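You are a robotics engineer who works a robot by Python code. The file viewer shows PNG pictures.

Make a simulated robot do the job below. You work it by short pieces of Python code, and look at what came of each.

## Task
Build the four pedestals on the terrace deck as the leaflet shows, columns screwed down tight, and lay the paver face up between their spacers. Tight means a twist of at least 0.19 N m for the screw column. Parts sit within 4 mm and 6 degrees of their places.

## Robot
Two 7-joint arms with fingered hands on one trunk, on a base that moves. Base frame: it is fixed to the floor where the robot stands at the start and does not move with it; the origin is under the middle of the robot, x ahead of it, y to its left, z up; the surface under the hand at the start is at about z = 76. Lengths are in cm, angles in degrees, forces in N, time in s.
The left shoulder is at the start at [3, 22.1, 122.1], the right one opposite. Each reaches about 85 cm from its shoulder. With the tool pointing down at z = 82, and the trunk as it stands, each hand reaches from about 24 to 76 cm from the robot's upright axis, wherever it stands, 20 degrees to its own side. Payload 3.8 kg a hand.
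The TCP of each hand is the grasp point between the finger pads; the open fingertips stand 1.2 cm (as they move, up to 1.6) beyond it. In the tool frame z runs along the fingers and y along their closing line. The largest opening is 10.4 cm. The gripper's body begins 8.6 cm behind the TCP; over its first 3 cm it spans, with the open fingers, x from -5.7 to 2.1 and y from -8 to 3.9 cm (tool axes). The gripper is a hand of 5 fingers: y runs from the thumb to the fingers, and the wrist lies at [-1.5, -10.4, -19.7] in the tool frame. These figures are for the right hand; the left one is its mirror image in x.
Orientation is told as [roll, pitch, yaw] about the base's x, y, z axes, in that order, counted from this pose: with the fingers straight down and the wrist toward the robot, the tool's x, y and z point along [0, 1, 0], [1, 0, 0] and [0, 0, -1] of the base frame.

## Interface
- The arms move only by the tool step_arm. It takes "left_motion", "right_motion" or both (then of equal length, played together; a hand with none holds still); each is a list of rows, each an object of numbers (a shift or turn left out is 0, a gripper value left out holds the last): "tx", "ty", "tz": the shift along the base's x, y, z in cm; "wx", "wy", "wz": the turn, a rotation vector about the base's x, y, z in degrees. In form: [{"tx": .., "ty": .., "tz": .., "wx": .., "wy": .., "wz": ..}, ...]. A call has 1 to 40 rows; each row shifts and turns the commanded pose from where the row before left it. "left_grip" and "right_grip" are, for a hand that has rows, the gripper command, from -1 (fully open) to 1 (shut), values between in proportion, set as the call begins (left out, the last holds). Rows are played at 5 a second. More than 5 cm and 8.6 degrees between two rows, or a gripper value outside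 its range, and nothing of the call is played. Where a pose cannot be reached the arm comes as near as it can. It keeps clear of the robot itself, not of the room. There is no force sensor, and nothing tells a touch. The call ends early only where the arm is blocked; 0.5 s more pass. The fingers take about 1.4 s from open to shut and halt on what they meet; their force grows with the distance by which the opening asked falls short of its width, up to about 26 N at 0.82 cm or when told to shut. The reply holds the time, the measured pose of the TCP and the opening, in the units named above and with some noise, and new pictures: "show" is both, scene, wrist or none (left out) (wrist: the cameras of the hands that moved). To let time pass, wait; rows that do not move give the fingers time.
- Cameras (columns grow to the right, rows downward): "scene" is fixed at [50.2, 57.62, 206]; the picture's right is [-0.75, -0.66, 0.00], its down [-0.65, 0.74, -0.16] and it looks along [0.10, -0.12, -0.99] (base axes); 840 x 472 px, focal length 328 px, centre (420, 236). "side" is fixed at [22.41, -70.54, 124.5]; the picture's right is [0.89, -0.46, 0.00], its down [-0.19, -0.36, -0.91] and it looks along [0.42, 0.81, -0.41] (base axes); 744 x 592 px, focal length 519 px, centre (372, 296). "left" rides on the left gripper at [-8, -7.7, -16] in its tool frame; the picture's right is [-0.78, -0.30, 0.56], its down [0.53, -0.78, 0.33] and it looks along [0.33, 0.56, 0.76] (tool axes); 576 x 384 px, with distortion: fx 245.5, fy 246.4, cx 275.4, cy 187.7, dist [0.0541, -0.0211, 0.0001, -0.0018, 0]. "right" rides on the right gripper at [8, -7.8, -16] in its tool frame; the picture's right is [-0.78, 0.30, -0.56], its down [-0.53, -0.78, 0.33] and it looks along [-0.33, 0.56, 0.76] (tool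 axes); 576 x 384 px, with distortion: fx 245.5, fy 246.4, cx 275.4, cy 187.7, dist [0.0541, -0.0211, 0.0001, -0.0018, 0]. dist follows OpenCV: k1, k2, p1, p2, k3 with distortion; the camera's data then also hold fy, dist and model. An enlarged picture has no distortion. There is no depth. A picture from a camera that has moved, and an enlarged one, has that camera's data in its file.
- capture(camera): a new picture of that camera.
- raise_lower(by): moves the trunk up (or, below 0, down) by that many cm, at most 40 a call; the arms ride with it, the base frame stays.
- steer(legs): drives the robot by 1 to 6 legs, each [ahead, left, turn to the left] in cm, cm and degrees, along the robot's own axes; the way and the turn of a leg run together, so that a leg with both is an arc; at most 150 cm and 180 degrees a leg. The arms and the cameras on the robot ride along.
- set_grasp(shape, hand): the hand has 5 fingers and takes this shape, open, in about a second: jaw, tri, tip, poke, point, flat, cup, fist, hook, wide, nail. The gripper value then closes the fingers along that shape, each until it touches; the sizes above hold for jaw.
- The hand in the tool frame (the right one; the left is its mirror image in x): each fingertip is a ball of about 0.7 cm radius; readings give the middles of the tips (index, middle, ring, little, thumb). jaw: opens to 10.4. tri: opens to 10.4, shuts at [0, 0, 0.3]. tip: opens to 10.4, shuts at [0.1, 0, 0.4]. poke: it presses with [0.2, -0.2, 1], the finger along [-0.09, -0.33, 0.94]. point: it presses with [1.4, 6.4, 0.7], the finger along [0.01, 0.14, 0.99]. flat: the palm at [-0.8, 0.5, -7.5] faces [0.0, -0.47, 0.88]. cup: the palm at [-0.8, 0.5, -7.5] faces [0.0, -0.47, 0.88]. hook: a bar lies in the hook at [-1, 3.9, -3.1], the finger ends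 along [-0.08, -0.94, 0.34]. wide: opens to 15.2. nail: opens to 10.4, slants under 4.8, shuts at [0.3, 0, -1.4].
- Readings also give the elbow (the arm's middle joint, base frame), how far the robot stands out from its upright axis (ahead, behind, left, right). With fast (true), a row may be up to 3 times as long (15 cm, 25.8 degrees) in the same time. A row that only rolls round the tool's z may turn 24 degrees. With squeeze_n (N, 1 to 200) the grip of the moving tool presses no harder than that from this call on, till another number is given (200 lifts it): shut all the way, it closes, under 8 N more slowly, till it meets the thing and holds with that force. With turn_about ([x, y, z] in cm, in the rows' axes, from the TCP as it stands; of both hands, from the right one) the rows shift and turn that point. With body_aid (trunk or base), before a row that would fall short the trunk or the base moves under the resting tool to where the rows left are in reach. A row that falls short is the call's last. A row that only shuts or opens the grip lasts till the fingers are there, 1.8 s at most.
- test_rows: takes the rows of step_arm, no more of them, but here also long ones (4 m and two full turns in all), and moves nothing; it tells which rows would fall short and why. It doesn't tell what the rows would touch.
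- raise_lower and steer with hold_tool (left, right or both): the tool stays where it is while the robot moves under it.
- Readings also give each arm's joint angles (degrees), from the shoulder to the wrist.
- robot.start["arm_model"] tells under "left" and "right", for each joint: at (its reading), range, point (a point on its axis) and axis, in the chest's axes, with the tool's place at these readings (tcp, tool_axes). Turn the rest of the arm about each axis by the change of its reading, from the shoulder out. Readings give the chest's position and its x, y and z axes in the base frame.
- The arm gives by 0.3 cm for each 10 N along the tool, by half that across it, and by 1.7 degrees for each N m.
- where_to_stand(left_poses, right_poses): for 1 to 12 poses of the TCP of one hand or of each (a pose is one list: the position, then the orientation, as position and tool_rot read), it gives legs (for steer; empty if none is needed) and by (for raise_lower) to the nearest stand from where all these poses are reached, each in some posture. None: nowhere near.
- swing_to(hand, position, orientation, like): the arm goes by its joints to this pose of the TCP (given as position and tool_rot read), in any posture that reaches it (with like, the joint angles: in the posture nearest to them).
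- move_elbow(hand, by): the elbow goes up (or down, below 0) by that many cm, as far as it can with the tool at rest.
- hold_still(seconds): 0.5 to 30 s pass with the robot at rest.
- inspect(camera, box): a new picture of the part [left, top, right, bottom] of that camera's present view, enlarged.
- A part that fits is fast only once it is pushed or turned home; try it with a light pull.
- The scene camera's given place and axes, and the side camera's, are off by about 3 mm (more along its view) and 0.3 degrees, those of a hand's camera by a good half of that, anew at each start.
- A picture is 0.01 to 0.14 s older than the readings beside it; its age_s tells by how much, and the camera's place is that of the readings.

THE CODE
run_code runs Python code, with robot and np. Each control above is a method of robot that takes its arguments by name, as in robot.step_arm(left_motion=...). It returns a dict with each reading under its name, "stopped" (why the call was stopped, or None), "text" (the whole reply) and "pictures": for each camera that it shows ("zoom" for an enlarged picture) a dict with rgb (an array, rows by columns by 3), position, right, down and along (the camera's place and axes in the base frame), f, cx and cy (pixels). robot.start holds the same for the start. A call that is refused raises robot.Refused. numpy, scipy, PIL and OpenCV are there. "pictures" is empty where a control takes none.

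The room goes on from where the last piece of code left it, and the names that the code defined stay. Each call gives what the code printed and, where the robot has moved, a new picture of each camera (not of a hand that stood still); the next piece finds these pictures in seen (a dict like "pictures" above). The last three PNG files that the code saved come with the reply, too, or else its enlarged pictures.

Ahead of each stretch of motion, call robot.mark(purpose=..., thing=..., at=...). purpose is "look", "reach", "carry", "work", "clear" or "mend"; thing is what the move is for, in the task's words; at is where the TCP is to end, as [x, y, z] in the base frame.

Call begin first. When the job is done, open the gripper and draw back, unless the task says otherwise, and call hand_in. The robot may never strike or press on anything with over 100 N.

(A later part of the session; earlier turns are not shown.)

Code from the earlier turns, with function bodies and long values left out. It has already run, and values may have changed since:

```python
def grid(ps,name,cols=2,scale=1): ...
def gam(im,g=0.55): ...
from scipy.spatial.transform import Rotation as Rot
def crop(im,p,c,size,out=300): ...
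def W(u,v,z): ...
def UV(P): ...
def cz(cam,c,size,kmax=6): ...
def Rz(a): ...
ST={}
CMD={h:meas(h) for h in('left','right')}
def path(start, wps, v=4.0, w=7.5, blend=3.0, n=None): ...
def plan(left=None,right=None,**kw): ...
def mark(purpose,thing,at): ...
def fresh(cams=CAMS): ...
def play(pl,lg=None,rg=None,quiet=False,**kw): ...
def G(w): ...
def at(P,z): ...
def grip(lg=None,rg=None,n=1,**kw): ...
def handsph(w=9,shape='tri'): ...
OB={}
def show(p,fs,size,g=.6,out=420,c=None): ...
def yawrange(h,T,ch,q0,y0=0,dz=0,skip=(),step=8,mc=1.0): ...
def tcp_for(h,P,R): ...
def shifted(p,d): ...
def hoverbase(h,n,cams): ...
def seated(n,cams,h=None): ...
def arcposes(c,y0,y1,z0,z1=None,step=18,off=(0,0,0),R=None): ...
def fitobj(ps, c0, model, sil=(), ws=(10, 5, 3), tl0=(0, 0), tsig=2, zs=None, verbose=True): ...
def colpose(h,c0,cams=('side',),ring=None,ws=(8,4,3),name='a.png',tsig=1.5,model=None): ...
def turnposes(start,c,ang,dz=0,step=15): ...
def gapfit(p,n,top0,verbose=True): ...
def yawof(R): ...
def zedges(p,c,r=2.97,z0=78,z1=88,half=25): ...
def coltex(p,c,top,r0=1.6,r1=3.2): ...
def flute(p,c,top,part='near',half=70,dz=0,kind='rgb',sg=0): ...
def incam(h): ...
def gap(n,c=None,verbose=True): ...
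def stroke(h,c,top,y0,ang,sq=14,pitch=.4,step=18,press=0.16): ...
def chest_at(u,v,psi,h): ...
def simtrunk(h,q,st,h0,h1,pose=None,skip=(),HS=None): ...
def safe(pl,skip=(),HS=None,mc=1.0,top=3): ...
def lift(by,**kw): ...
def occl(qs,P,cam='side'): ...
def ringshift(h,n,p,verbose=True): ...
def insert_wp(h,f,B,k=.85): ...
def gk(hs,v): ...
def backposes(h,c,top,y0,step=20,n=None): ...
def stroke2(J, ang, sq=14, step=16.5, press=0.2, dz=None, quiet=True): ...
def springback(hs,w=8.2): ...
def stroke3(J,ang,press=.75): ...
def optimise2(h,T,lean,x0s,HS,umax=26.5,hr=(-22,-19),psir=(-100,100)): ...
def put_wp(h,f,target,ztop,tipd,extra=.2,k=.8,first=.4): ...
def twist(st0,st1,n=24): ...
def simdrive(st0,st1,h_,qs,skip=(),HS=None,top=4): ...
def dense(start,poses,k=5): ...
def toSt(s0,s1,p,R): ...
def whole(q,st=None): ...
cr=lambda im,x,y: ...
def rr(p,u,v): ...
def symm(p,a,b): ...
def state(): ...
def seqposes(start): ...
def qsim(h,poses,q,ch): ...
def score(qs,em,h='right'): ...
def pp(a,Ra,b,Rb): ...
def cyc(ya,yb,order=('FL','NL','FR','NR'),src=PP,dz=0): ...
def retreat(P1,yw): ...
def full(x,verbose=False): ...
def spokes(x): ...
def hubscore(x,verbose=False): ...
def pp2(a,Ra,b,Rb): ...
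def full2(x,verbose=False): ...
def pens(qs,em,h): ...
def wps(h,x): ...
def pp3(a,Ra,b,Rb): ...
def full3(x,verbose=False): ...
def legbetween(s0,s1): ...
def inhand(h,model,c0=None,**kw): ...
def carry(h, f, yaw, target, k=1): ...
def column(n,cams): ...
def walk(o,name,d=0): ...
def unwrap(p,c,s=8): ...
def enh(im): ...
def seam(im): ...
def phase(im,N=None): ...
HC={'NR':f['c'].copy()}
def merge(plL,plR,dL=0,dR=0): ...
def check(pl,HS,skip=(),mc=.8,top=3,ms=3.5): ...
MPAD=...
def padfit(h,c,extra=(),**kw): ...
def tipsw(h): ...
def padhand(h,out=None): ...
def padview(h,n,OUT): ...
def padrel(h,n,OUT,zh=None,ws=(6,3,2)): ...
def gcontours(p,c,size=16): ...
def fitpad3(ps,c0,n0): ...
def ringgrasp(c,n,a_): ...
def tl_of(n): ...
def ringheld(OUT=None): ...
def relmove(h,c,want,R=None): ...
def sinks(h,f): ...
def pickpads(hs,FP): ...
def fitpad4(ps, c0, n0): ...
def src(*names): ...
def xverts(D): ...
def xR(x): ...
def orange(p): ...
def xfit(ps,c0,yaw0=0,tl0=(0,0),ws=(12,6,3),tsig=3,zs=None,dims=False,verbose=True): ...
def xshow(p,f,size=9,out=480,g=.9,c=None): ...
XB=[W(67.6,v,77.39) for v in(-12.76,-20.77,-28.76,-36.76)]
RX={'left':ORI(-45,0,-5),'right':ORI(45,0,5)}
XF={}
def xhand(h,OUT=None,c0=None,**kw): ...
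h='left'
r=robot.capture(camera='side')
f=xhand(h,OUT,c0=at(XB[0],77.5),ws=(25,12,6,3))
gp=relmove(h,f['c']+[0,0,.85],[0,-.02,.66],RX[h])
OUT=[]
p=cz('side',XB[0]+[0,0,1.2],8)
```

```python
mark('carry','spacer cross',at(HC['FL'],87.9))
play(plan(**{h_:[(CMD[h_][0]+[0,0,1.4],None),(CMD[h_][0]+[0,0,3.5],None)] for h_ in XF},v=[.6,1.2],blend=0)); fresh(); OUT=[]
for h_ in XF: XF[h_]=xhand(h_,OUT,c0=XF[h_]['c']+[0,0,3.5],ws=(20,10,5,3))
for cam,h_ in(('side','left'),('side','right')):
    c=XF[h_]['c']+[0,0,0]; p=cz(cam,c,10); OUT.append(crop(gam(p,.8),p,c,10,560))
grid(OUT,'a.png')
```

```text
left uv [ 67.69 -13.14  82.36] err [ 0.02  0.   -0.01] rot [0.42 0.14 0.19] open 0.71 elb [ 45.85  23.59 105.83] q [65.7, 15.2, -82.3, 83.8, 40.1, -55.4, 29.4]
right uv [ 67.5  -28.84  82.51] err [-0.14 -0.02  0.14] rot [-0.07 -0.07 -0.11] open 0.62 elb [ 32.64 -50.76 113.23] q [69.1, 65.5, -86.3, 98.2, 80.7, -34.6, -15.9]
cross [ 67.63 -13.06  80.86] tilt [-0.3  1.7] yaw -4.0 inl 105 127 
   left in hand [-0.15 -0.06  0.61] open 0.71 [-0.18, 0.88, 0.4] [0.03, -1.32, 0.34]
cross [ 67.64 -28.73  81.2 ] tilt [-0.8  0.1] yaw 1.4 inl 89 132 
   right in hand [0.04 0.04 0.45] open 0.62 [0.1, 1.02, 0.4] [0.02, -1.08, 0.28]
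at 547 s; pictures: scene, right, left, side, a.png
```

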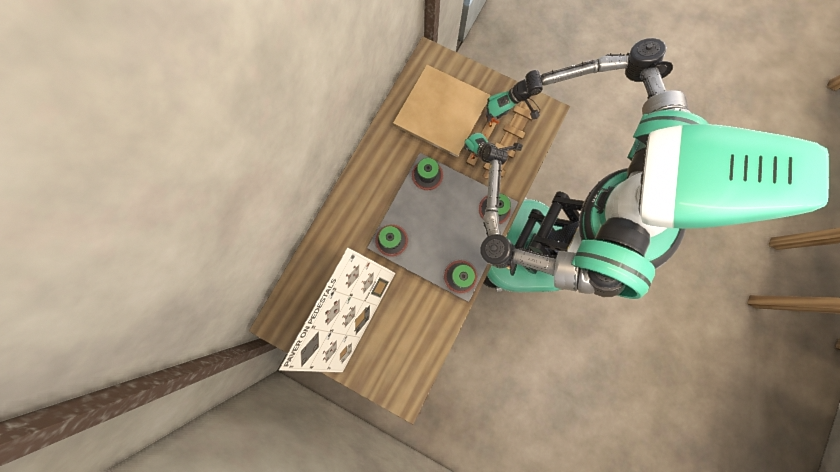

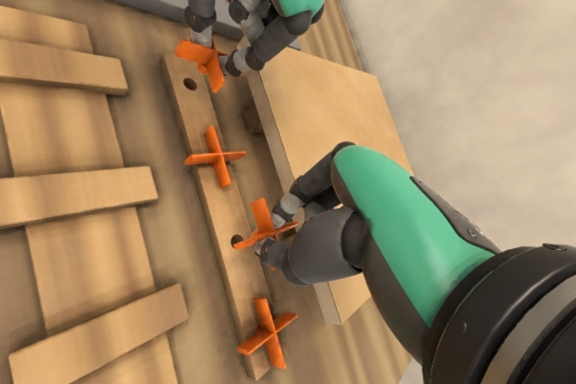

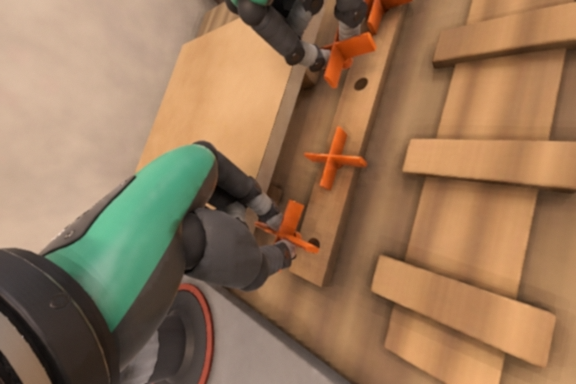

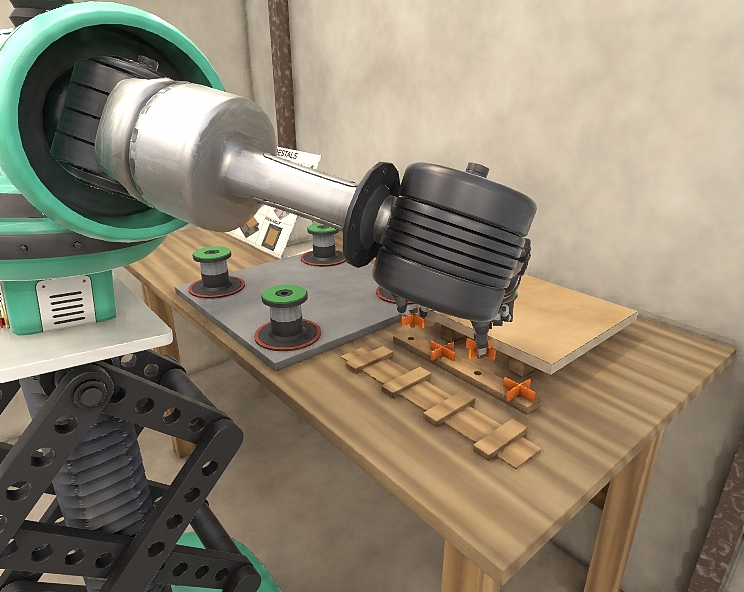

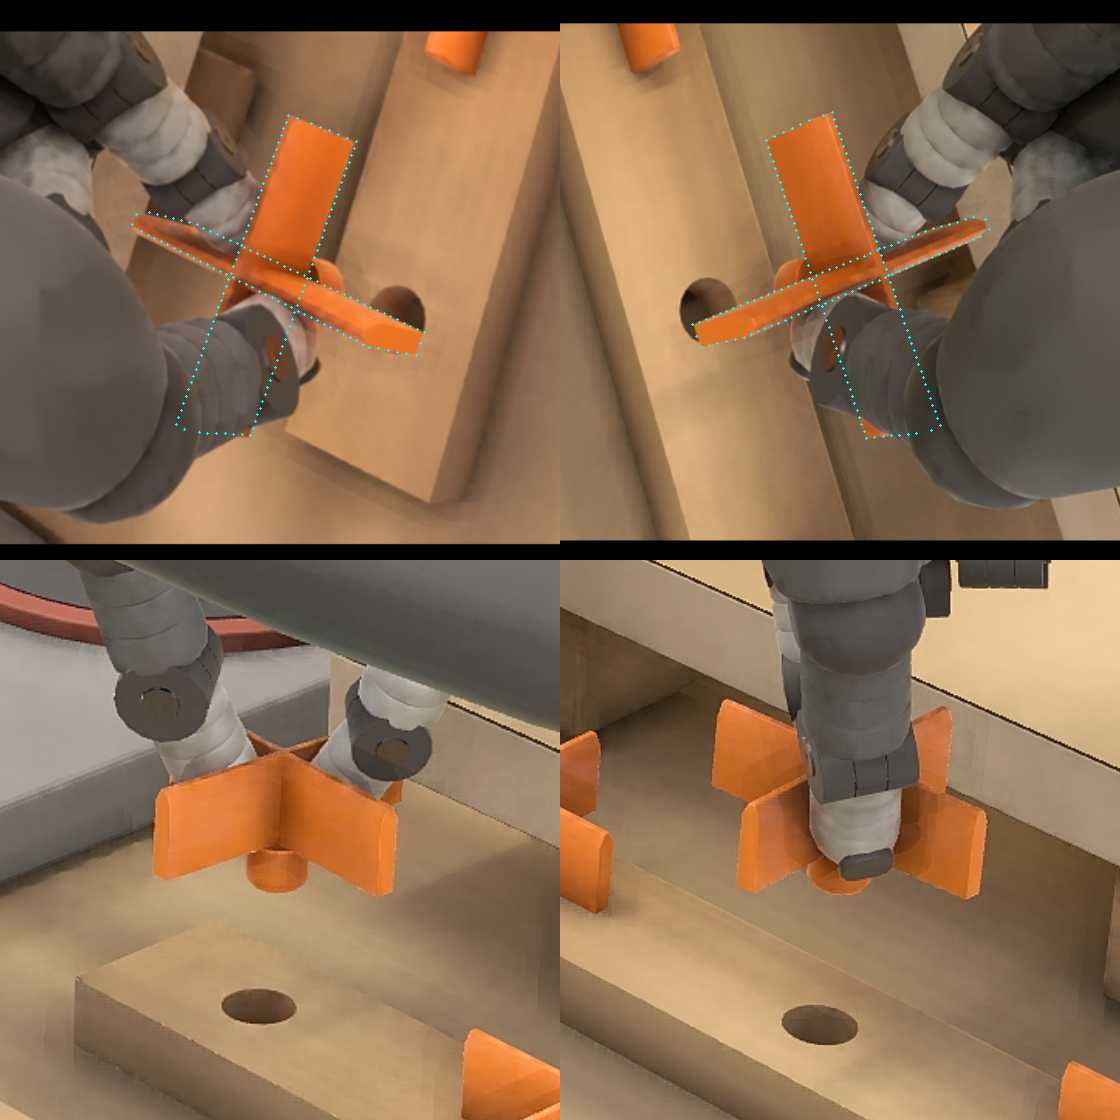

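```python
def xcarry(h,f,target,k=.8):
    p0,R=CMD[h]; dR=Rz(-.1-f['yaw'])@Rot.from_rotvec([-f['tl'][0]*k,-f['tl'][1]*k,0]).as_matrix(); return target+dR@(p0-f['c']),dR@R
HX=np.vstack([handsph(1,'tip'),[[0,0,1.9,.6]],[[a*1.8,b*1.8,.7,.9] for a in(-1,1) for b in(-1,1)]])
for k in('x1','x3'): OB.pop(k,None)
pL,RL=xcarry('left',XF['left'],at(HC['FL'],88.2)); pR,RR=xcarry('right',XF['right'],at(HC['FR'],88.2))
wl=[(CMD['left'][0]+[0,0,3],None),(W(70,2,90.5),RL),(pL+W(-2,-4,2.2)-W(0,0,0),RL),(pL,RL)]
wr=[(CMD['right'][0]+[0,0,3],None),(W(72,-17,90.5),RR),(pR+W(-1.5,-3.5,2.2)-W(0,0,0),RR),(pR,RR)]
pl=merge(path(CMD['left'],wl,v=[2.5,4,4,1.8],w=6),path(CMD['right'],wr,v=[2.5,3.4,3.4,1.8],w=6),0,1)
if check(pl,HX,mc=.2):
    mark('carry','spacer cross',pL); play(pl); fresh(); OUT=[]
    for h_,n in(('left','FL'),('right','FR')): XF[h_]=xhand(h_,OUT,c0=at(HC[n],88.2),ws=(20,10,5,3))
    for cam,n in(('right','FL'),('left','FR'),('side','FL'),('side','FR')):
        c=at(HC[n],87.5)
        try: p=cz(cam,c,12); OUT.append(crop(gam(p,.8),p,c,12,560))
        except Exception as e: print(cam,n,e)
    grid(OUT,'a.png')
```

```text
left err 0.0 q [ 70.  52. -65.  59.  96. -53. -45.] margin 38 j2 el [ 40.  40. 112.] [('FL', (0.6, 46, 33)), ('paver', (2.2, 48, 0)), ('x2', (2.8, 50, 0))]
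right err 0.0 q [ 81.   6. -84.  53.  69. -48.   4.] margin 29 j2 el [ 48. -26. 113.] [('FR', (0.3, 46, 33)), ('paver', (2.1, 48, 1)), ('x4', (2.8, 47, 1))]
rows 17 arms apart 3.7 j6max [-50, -35]
left uv [80.76 33.12 89.67] err [-0.04 -0.06 -0.04] rot [0.09 0.14 0.06] open 0.7 elb [ 39.48  39.96 112.41] q [70.1, 51.6, -64.7, 58.9, 95.1, -53.6, -45.2]
right uv [80.42  2.88 89.37] err [-0.28  0.02 -0.  ] rot [-0.04  0.    0.05] open 0.62 elb [ 48.2  -26.08 112.97] q [81.1, 6.7, -84.7, 54.3, 69.0, -47.5, 4.7]
cross [80.75 33.15 88.28] tilt [0.4 1.1] yaw 1.0 inl 96 131 
   left in hand [-0.2  -0.12  0.51] open 0.7 [-0.18, 0.88, 0.4] [0.03, -1.32, 0.34]
cross [80.37  2.86 88.11] tilt [0.4 1.2] yaw -0.0 inl 104 136 
   right in hand [ 0.06 -0.01  0.4 ] open 0.62 [0.13, 0.88, 0.39] [0.02, -1.08, 0.28]
at 551 s; pictures: scene, right, left, side, a.png
```

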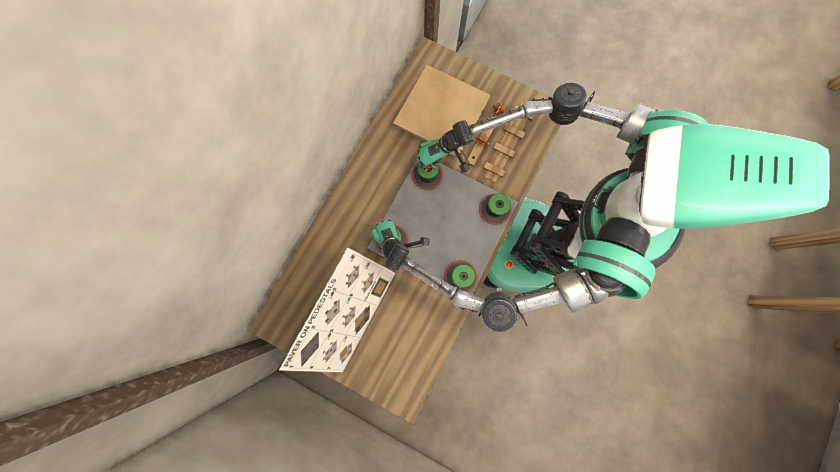

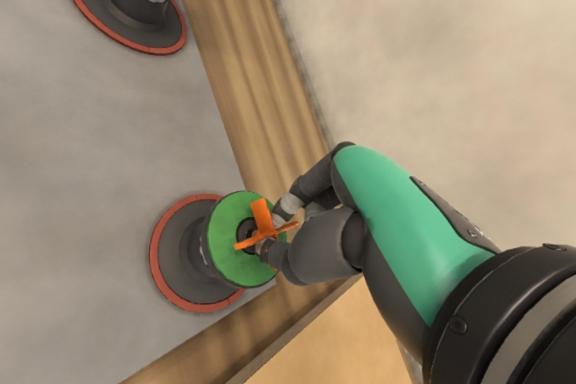

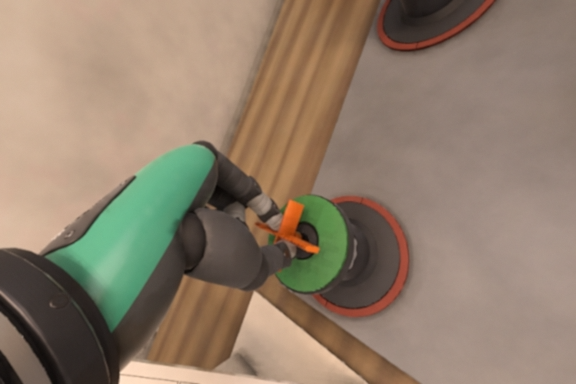

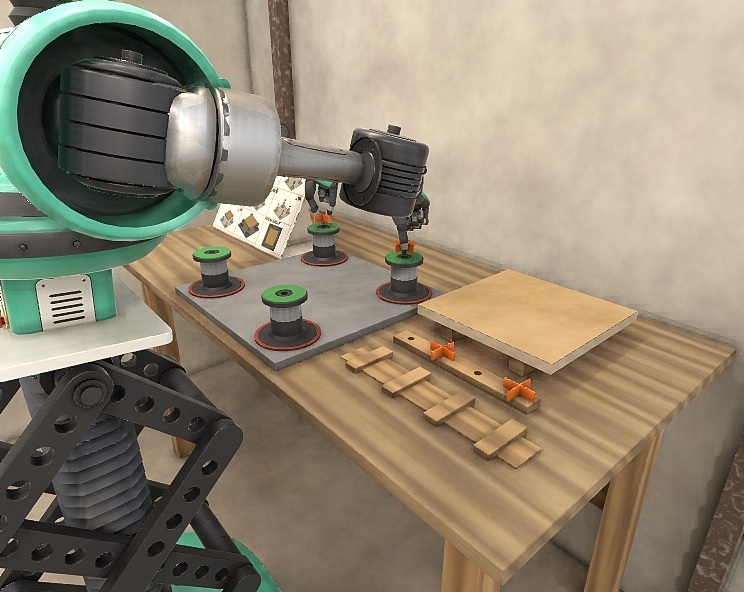

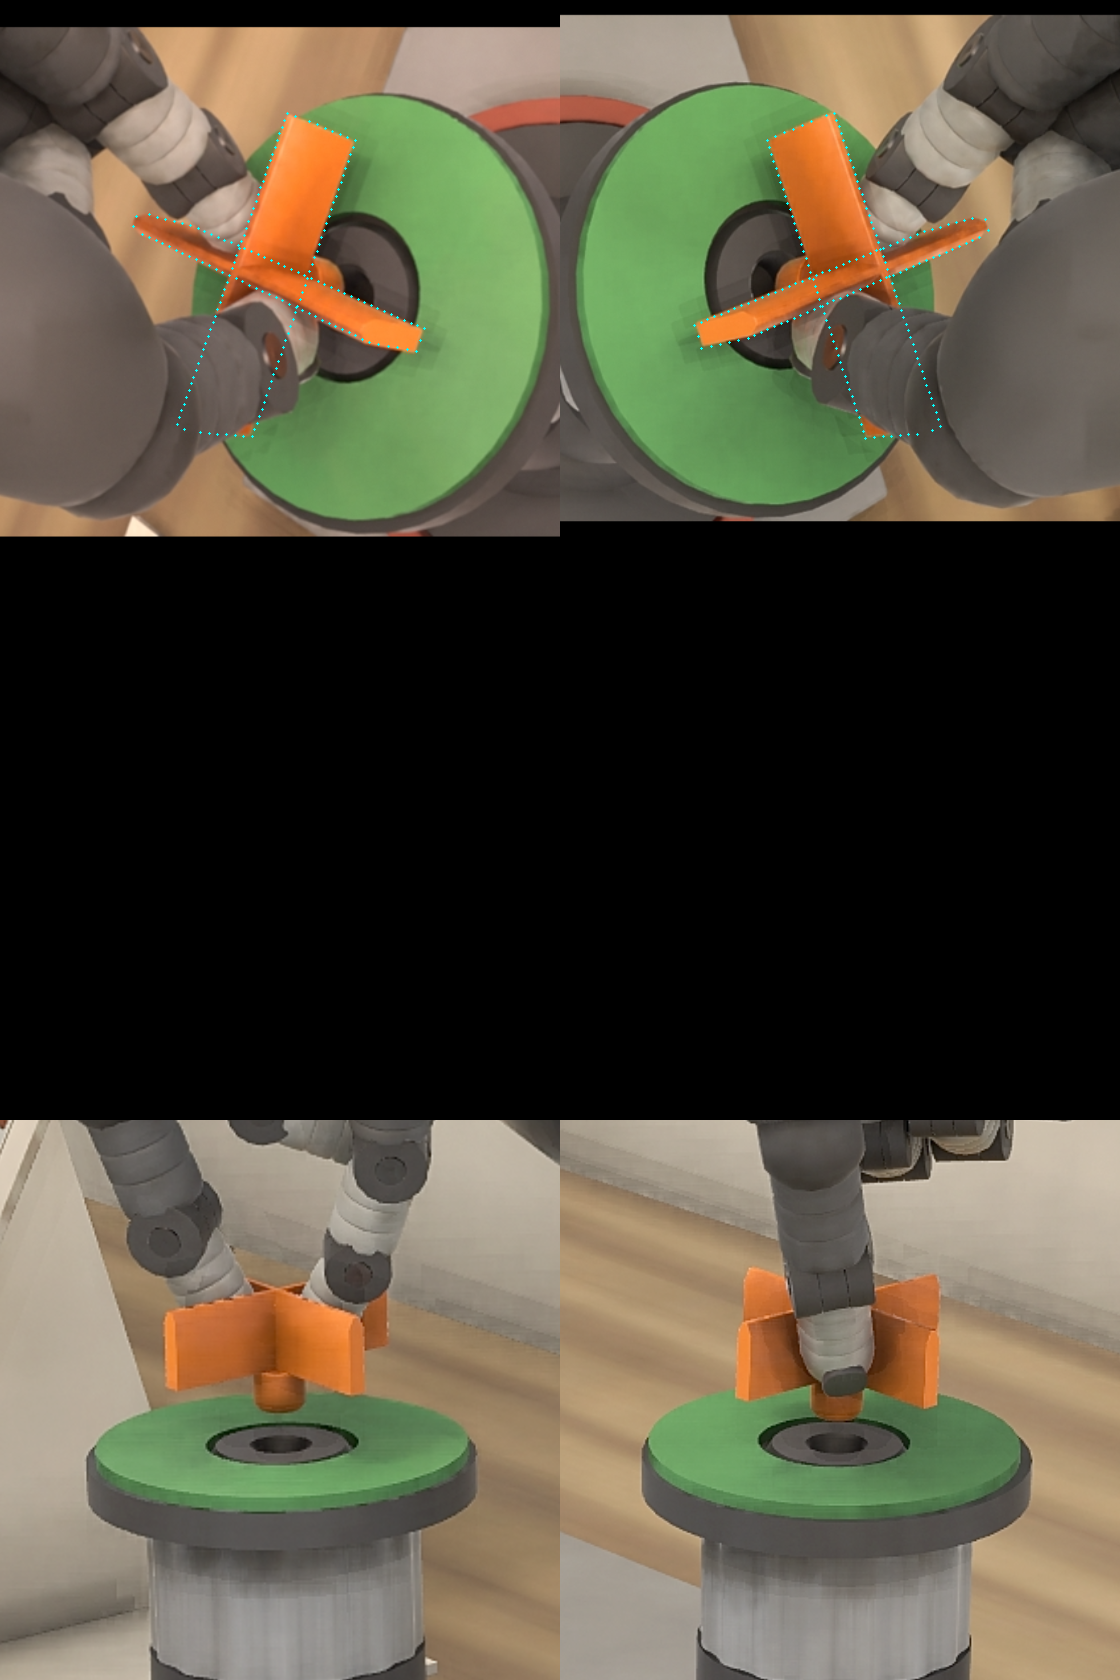

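```python
MH2=[(-.8,4.19,'near','log',1,70),(.3,1.38,'all','log',-1),(.3,.66,'all','log',1)]
def xrel(h,n,c0,OUT=None,side=True,**kw):
    ps=[]; 
    for cam in [h]+(['side'] if side else []):
        p=cz(cam,at(HC[n],87),11); 
        f0=fitobj([p],at(HC[n],86.55),MPAD[1:3],ws=(16,8,4),tsig=.05,zs=.003,verbose=False)
        hd=fitobj([p],at(f0['c'],86.25),MH2,ws=(6,3,2),tsig=.05,zs=.003,verbose=False); d=HC[n]-hd['c']
        print('  ',cam,'head',UV(hd['c']).round(2),hd['n'],hd['N'],'pad-head',UV(f0['c']-hd['c']).round(2))
        ps.append(shifted(p,d))
    f=xfit(ps,c0,**{**dict(ws=(20,10,5,3),tsig=2),**kw}); f['off']=f['c']-.85*f['ax']-HC[n]; print('  peg-hole',UV(f['off']).round(2))
    if OUT is not None:
        for p in ps:
            im=xshow(p,f,10,560,c=at(HC[n],87.3)); im2=show(p,[dict(c=HC[n],tl=np.zeros(2),model=[m[:6] for m in MH2])],10,g=.9,out=560,c=at(HC[n],87.3)); m=(im2==(0,255,255)).all(2); im[m]=(255,255,0); OUT.append(im)
    return f
OUT=[]
for h_,n in(('left','FL'),('right','FR')): XF[h_]=xrel(h_,n,XF[h_]['c'],OUT)
grid(OUT,'a.png')
```

```text
left head [80.82 33.22 86.25] 115 148 pad-head [ 0.01 -0.05  0.3 ]
   side head [80.7  33.16 86.25] 222 227 pad-head [0.07 0.04 0.3 ]
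cross [80.74 33.19 88.28] tilt [0.7 0.7] yaw 1.0 inl 129 152 
  peg-hole [-0.06 -0.07  1.18]
   right head [80.55  3.04 86.25] 113 142 pad-head [-0.01  0.04  0.3 ]
   side head [80.61  2.92 86.25] 240 247 pad-head [0.03 0.12 0.3 ]
cross [80.48  2.77 88.18] tilt [-0.   1.6] yaw -0.1 inl 135 166 
  peg-hole [-0.25 -0.19  1.08]
at 551 s; pictures: a.png
```

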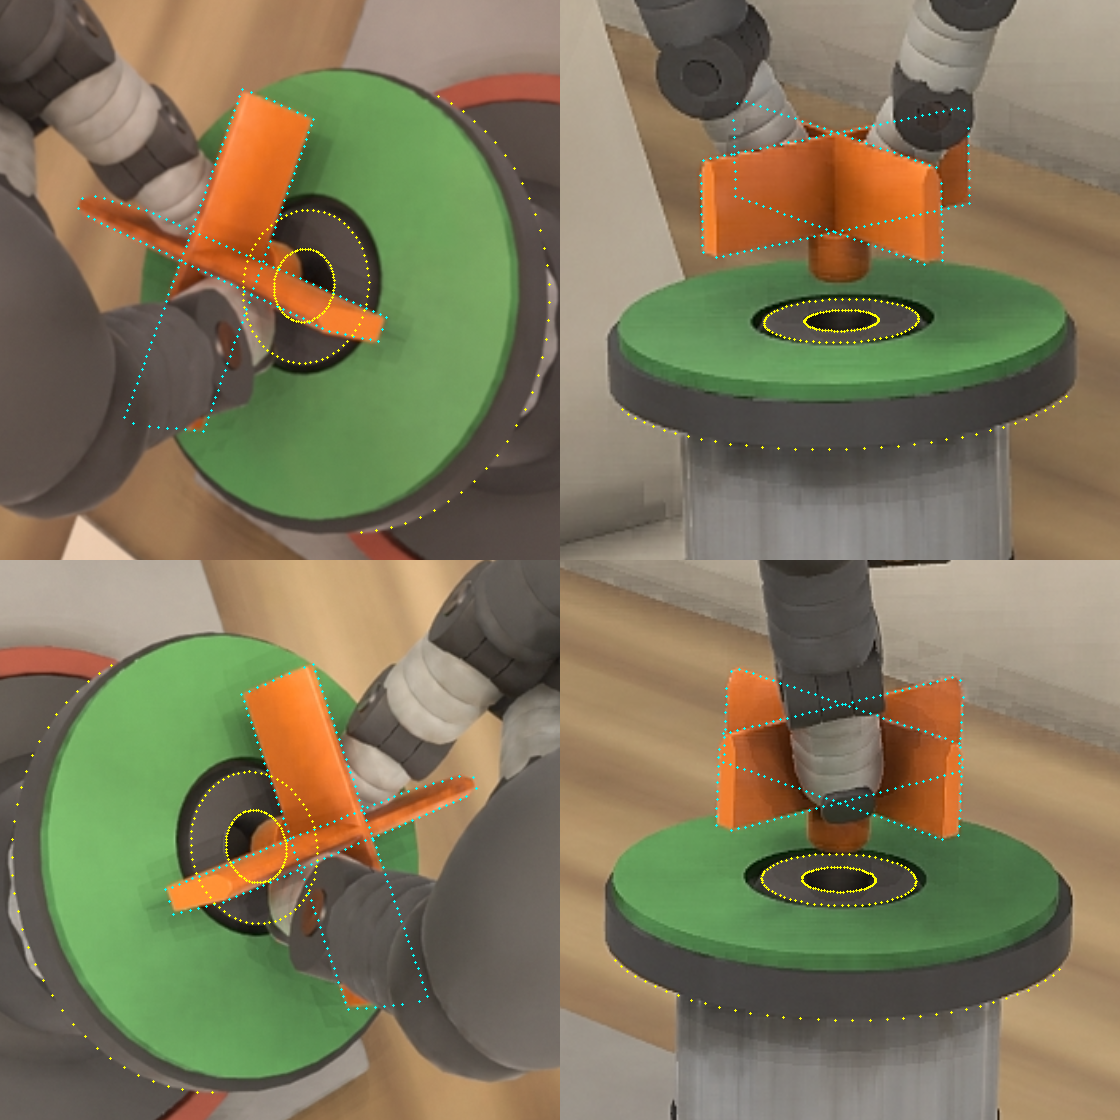

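```python
def xput(h,f,n,z,k=.7,first=.2,ky=1):
    p0,R=CMD[h]; bot=f['c']-.85*f['ax']; dR=Rz(ky*(-.1-f['yaw']))@Rot.from_rotvec([-f['tl'][0]*k,-f['tl'][1]*k,0]).as_matrix()
    p1=at(HC[n],bot[2])+dR@(p0-bot); d=f['c'][2]-z
    return [(p1-[0,0,min(first,d/2)],dR@R),(p1-[0,0,d],None)]
TG={'left':'FL','right':'FR'}
play(plan(**{h_:xput(h_,XF[h_],TG[h_],87.55) for h_ in TG},v=.35,blend=0)); fresh(); OUT=[]
for h_,n in TG.items(): XF[h_]=xrel(h_,n,at(HC[n],87.55),OUT)
grid(OUT,'a.png')
```

```text
left uv [80.81 33.41 89.  ] err [-0.04  0.14  0.02] rot [-0.05 -0.01  0.36] open 0.83 elb [ 39.65  39.9  111.99] q [69.0, 51.2, -63.8, 57.6, 96.6, -53.2, -48.0]
right uv [80.9   3.11 88.76] err [-0.01  0.07  0.02] rot [-0.01  0.04  0.08] open 0.62 elb [ 48.02 -26.3  112.51] q [80.5, 6.1, -85.0, 53.5, 67.7, -46.1, 5.0]
   left head [80.68 33.39 86.25] 108 146 pad-head [ 0.03 -0.07  0.3 ]
   side head [80.71 33.17 86.25] 186 199 pad-head [0.06 0.04 0.3 ]
cross [80.66 33.33 87.65] tilt [0.3 1.3] yaw 3.3 inl 120 153 
  peg-hole [-0.15  0.06  0.55]
   right head [80.61  3.02 86.25] 89 141 pad-head [0.03 0.04 0.3 ]
   side head [80.62  2.93 86.25] 215 231 pad-head [0.02 0.11 0.3 ]
cross [80.77  3.06 87.61] tilt [0.2 0.6] yaw 0.1 inl 136 167 
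  peg-hole [0.06 0.11 0.51]
at 552 s; pictures: scene, right, left, side, a.png
```

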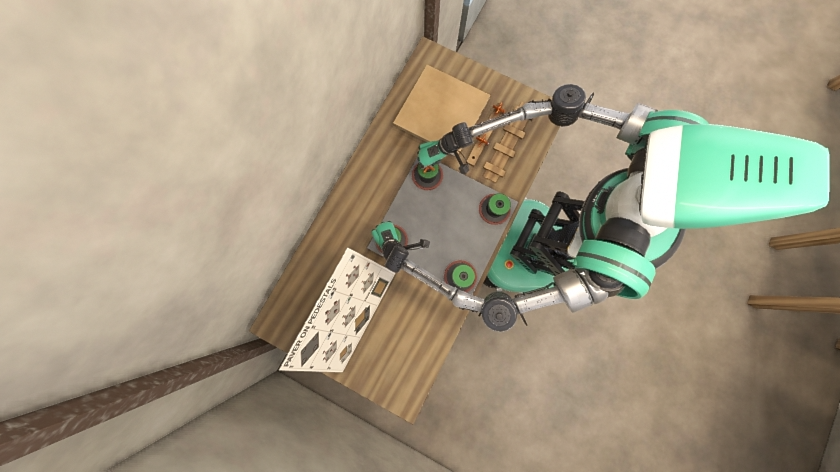

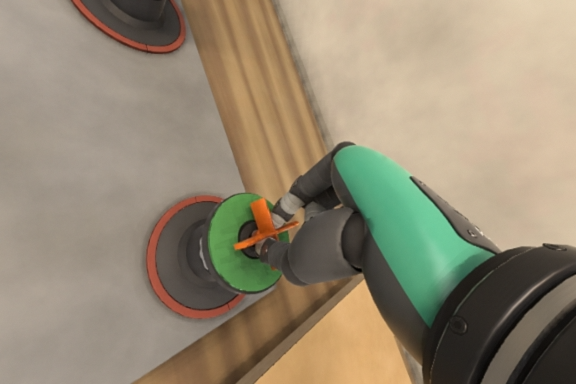

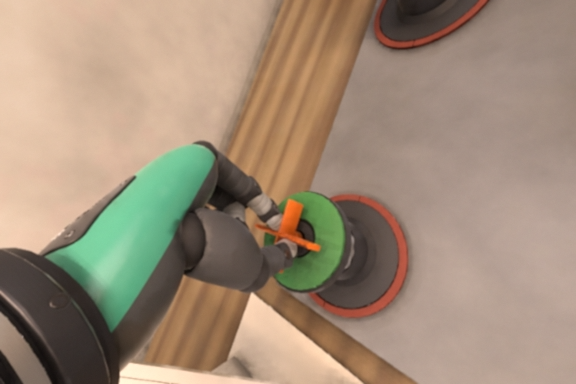

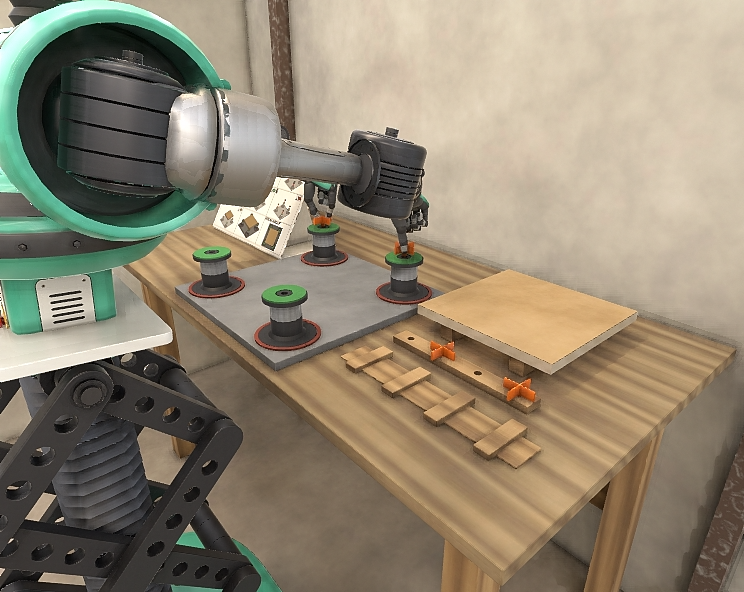

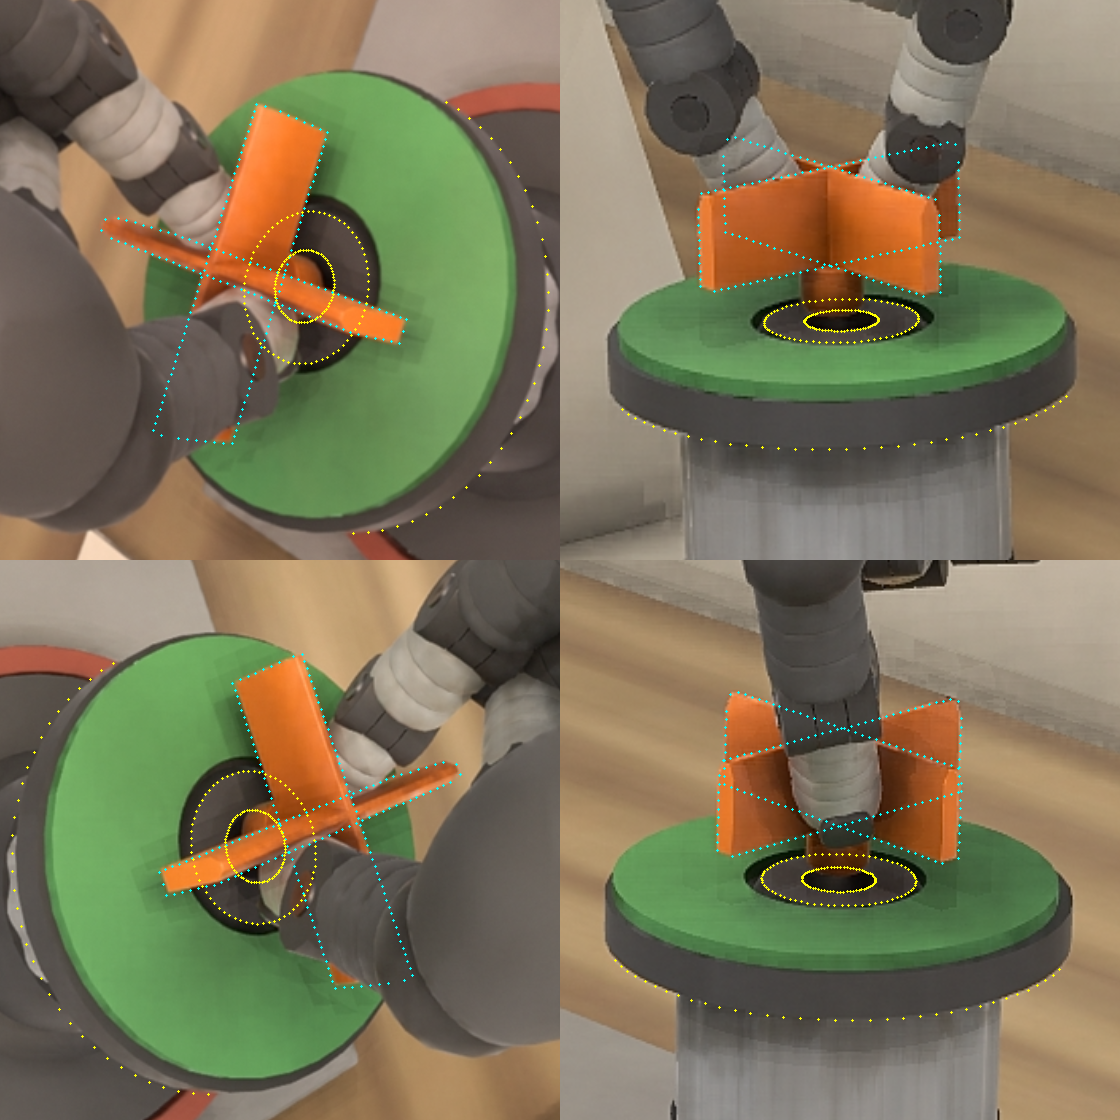

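```python
play(plan(**{h_:xput(h_,XF[h_],TG[h_],86.95,first=.05) for h_ in TG},v=.2,w=2,blend=0)); fresh(); OUT=[]
for h_,n in TG.items(): XF[h_]=xrel(h_,n,at(HC[n],87),OUT); print(ST[h_+'_fingertips'][0],ST[h_+'_fingertips'][4])
grid(OUT,'a.png')
```

```text
left uv [80.87 33.19 88.27] err [-0.09 -0.02 -0.02] rot [0.33 0.33 0.25] open 0.76 elb [ 39.89  39.25 111.37] q [68.1, 49.9, -62.5, 55.1, 98.7, -54.1, -54.4]
right uv [80.79  2.88 88.07] err [-0.04 -0.06 -0.02] rot [-0.3   0.22 -0.21] open 0.62 elb [ 48.27 -26.13 112.01] q [80.1, 6.1, -85.5, 53.5, 66.5, -45.7, 6.2]
   left head [80.89 33.25 86.25] 104 158 pad-head [-0.01 -0.01  0.3 ]
   side head [80.71 33.19 86.25] 137 166 pad-head [ 0.07 -0.    0.3 ]
cross [80.82 33.29 86.89] tilt [ 0.8 -0.1] yaw -0.8 inl 117 153 
  peg-hole [ 0.03  0.03 -0.21]
[-0.27, 0.85, 0.36] [-0.06, -1.3, 0.39]
   right head [80.69  3.   86.25] 92 134 pad-head [-0.03  0.01  0.3 ]
   side head [80.66  2.91 86.25] 142 175 pad-head [-0.    0.09  0.3 ]
cross [80.68  2.91 86.94] tilt [-0.1  0.6] yaw -0.6 inl 128 165 
  peg-hole [-0.03 -0.05 -0.16]
[0.13, 0.88, 0.39] [0.02, -1.08, 0.28]
at 554 s; pictures: scene, right, left, side, a.png
```

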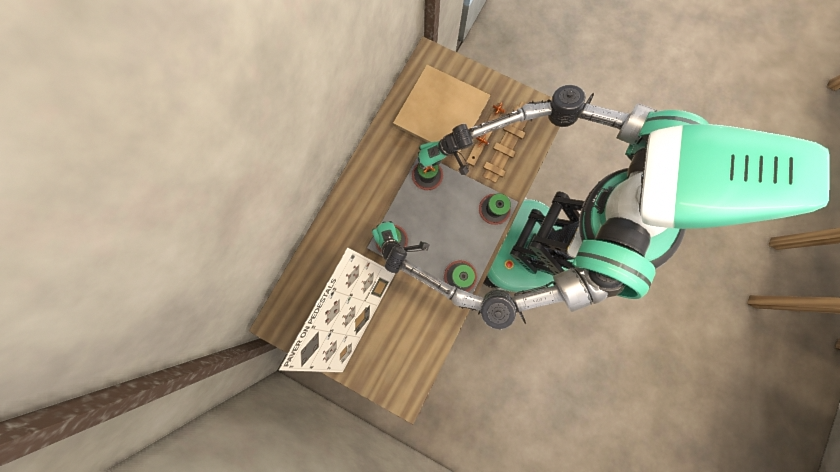

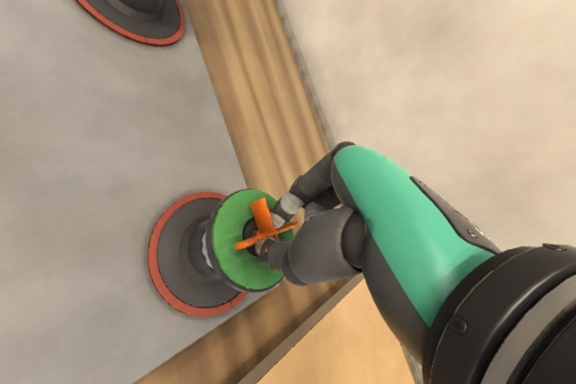

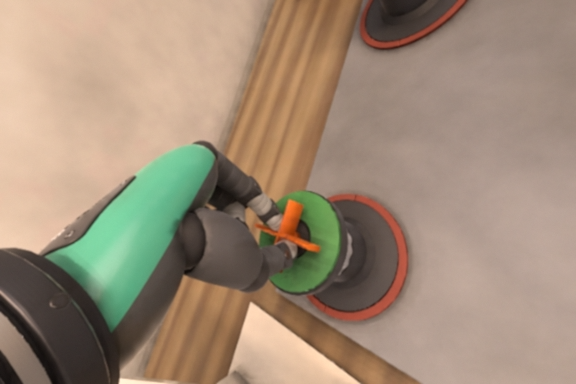

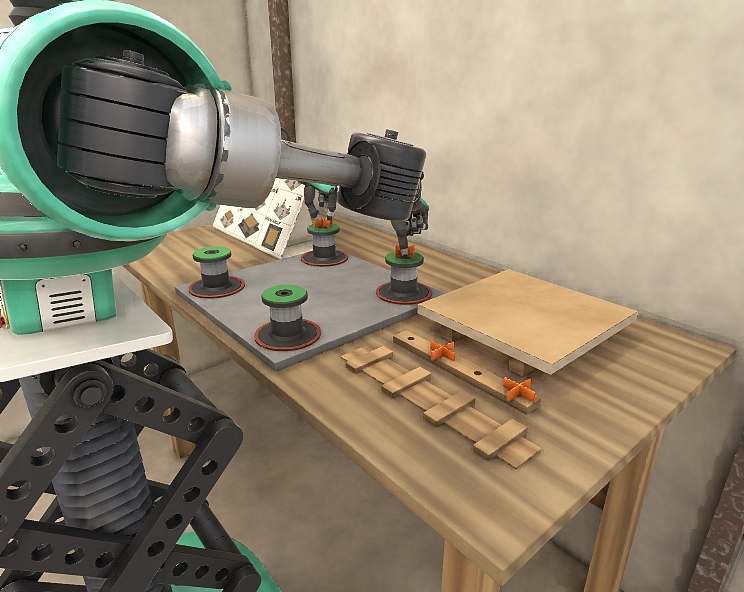

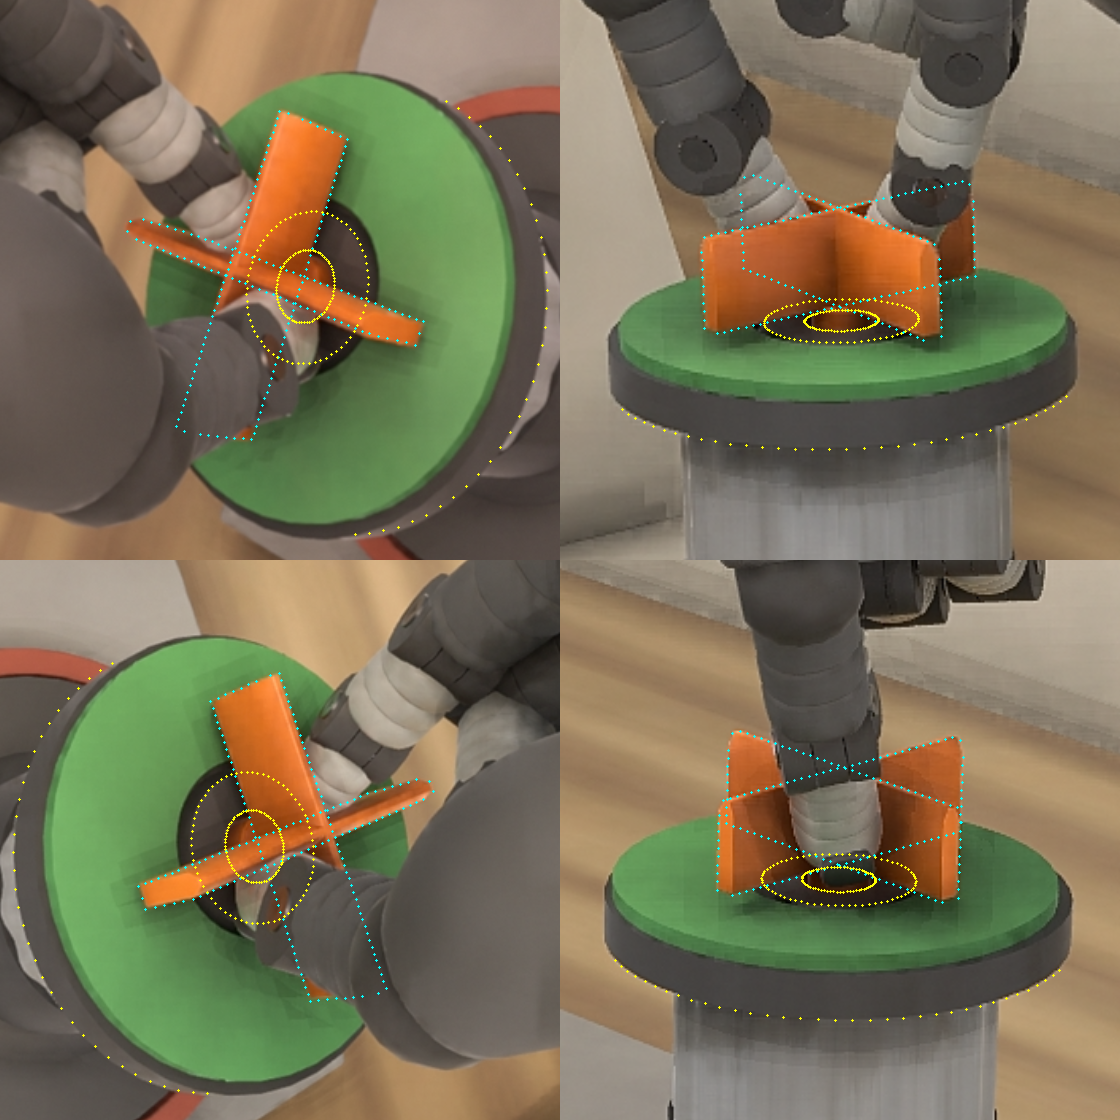

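```python
play(plan(**{h_:xput(h_,XF[h_],TG[h_],86.5,first=.1) for h_ in TG},v=.2,w=2,blend=0)); fresh(); OUT=[]
for h_,n in TG.items(): XF[h_]=xrel(h_,n,at(HC[n],86.6),OUT); print(ST[h_+'_fingertips'][0],ST[h_+'_fingertips'][4])
grid(OUT,'a.png')
```

```text
left uv [80.93 33.35 88.  ] err [-0.    0.15  0.1 ] rot [0.37 0.03 0.07] open 0.75 elb [ 39.92  39.37 111.  ] q [67.6, 49.7, -62.2, 54.8, 99.1, -53.4, -54.5]
right uv [80.67  3.05 87.77] err [-0.18  0.06  0.12] rot [-0.1   0.05 -0.07] open 0.62 elb [ 47.77 -25.94 112.05] q [79.6, 6.2, -85.5, 53.6, 66.3, -44.8, 5.6]
   left head [80.72 33.27 86.25] 90 149 pad-head [ 0.   -0.01  0.3 ]
   side head [80.66 32.87 86.25] 109 143 pad-head [0.11 0.3  0.3 ]
cross [80.73 33.32 86.68] tilt [-1.2 -0.2] yaw -0.8 inl 122 155 
  peg-hole [-0.06  0.03 -0.42]
[-0.27, 0.85, 0.36] [-0.06, -1.3, 0.39]
   right head [80.68  3.06 86.25] 90 114 pad-head [-0.04  0.    0.3 ]
   side head [80.62  2.94 86.25] 81 138 pad-head [0.06 0.07 0.3 ]
cross [80.71  2.92 86.57] tilt [-0.1 -0.5] yaw -0.0 inl 129 164 
  peg-hole [ 0.02 -0.04 -0.53]
[0.13, 0.88, 0.39] [0.02, -1.08, 0.28]
at 555 s; pictures: scene, right, left, side, a.png
```

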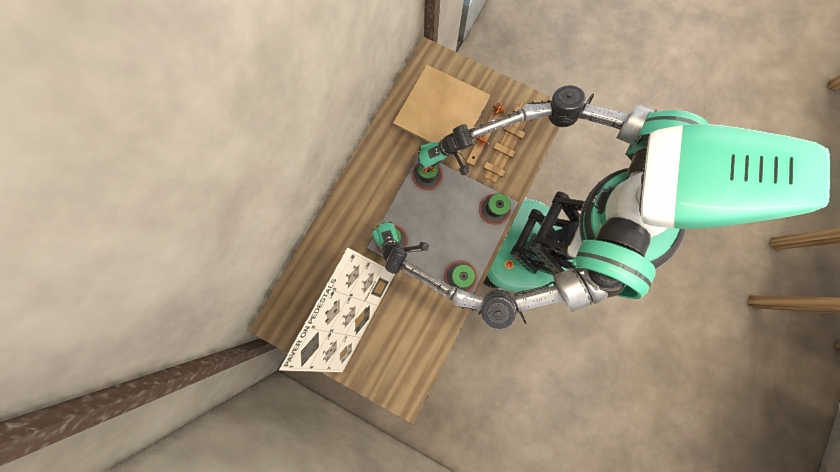

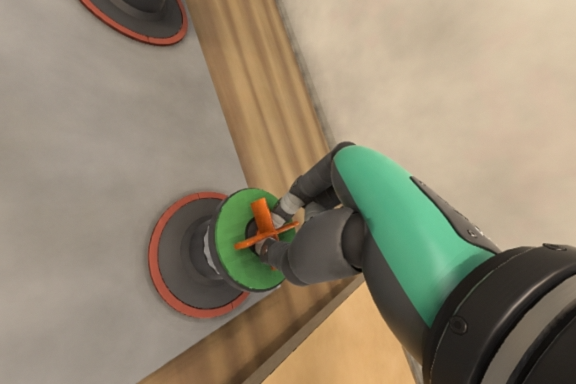

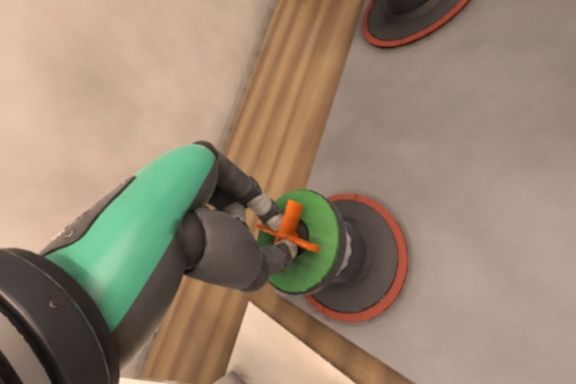

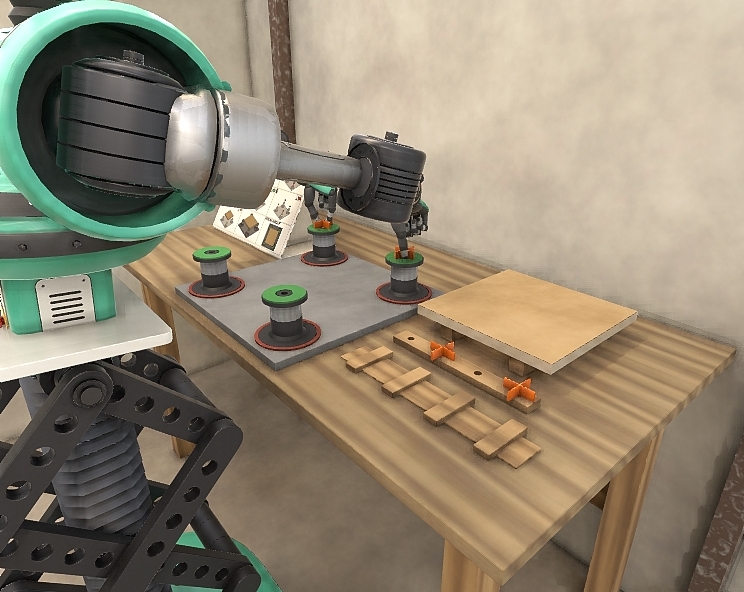

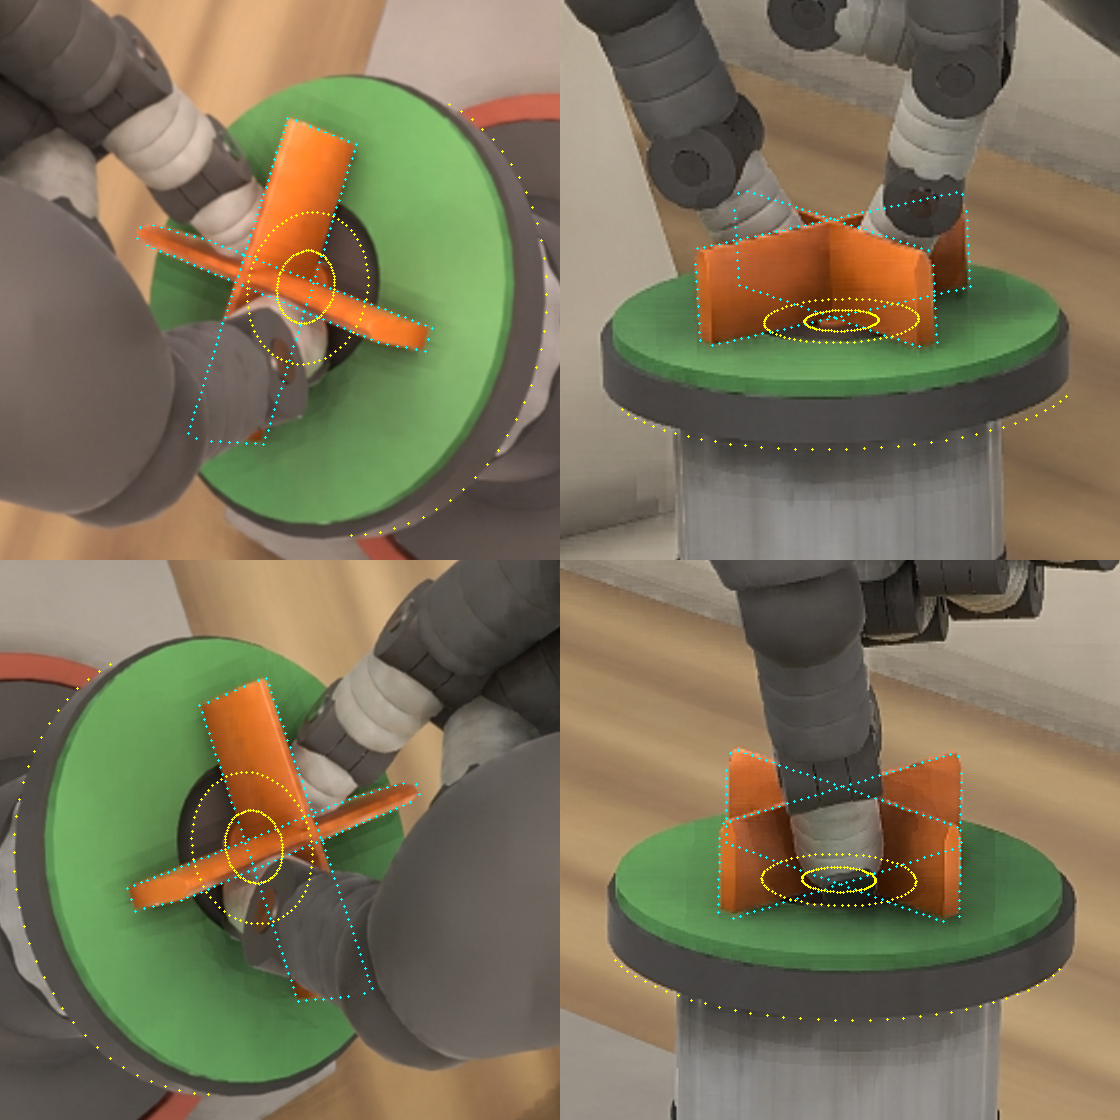

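```python
play({'left':[(CMD['left'][0]-[0,0,.18],CMD['left'][1])],'right':[(CMD['right'][0]-[0,0,.06],CMD['right'][1])]},quiet=True)
mark('clear','spacer cross',CMD['left'][0]+[0,0,3])
pl={h_:[(CMD[h_][0]+[0,0,z],CMD[h_][1]) for z in(.1,.25,.4,.9,1.8,2.6,3)] for h_ in TG}
play(pl,lg=G(3.8),rg=G(3.8)); fresh(); OUT=[]; XS={}
MH2=[(-.8,4.19,'near','log',1,75),(0.3,4.0,'far','green',-1,90)]
def xseat(h,n,OUT,cams=None):
    ps=[]
    for cam in cams or [h,'side']:
        p=cz(cam,at(HC[n],87),11); f0=fitobj([p],at(HC[n],86.55),[MPAD[0],MPAD[2]],ws=(16,8,4,2),tsig=.05,zs=.003,verbose=False); print('  ',cam,'pad',UV(f0['c']).round(2),f0['n'],f0['N']); ps.append(shifted(p,at(HC[n],86.55)-f0['c']))
    f=xfit(ps,at(HC[n],86.55),ws=(20,10,5,3),tsig=2)
    for p in ps: OUT.append(xshow(p,f,10,560,c=at(HC[n],87)))
    return f
for h_,n in TG.items(): XS[n]=xseat(h_,n,OUT)
grid(OUT,'a.png')
```

```text
left uv [80.98 33.27 90.63] err [ 0.05  0.06 -0.09] rot [0.09 0.17 0.06] open 3.74 elb [ 39.71  39.96 111.88] q [69.7, 51.5, -61.5, 57.7, 97.9, -56.3, -51.4]
right uv [80.52  3.03 90.55] err [-0.33  0.04 -0.04] rot [-0.1   0.05 -0.07] open 3.73 elb [ 48.41 -27.01 113.34] q [83.2, 7.8, -86.4, 57.0, 68.2, -47.1, 7.5]
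   left pad [80.79 33.19 86.55] 88 88
   side pad [80.77 33.18 86.55] 83 95
cross [80.79 33.33 86.57] tilt [-0.8  0.5] yaw -1.9 inl 147 178 
   right pad [80.69  2.99 86.55] 87 87
   side pad [80.66  2.99 86.55] 88 94
cross [80.75  2.92 86.53] tilt [0.6 0.6] yaw -0.5 inl 160 182
at 557 s; pictures: scene, right, left, side, a.png
```

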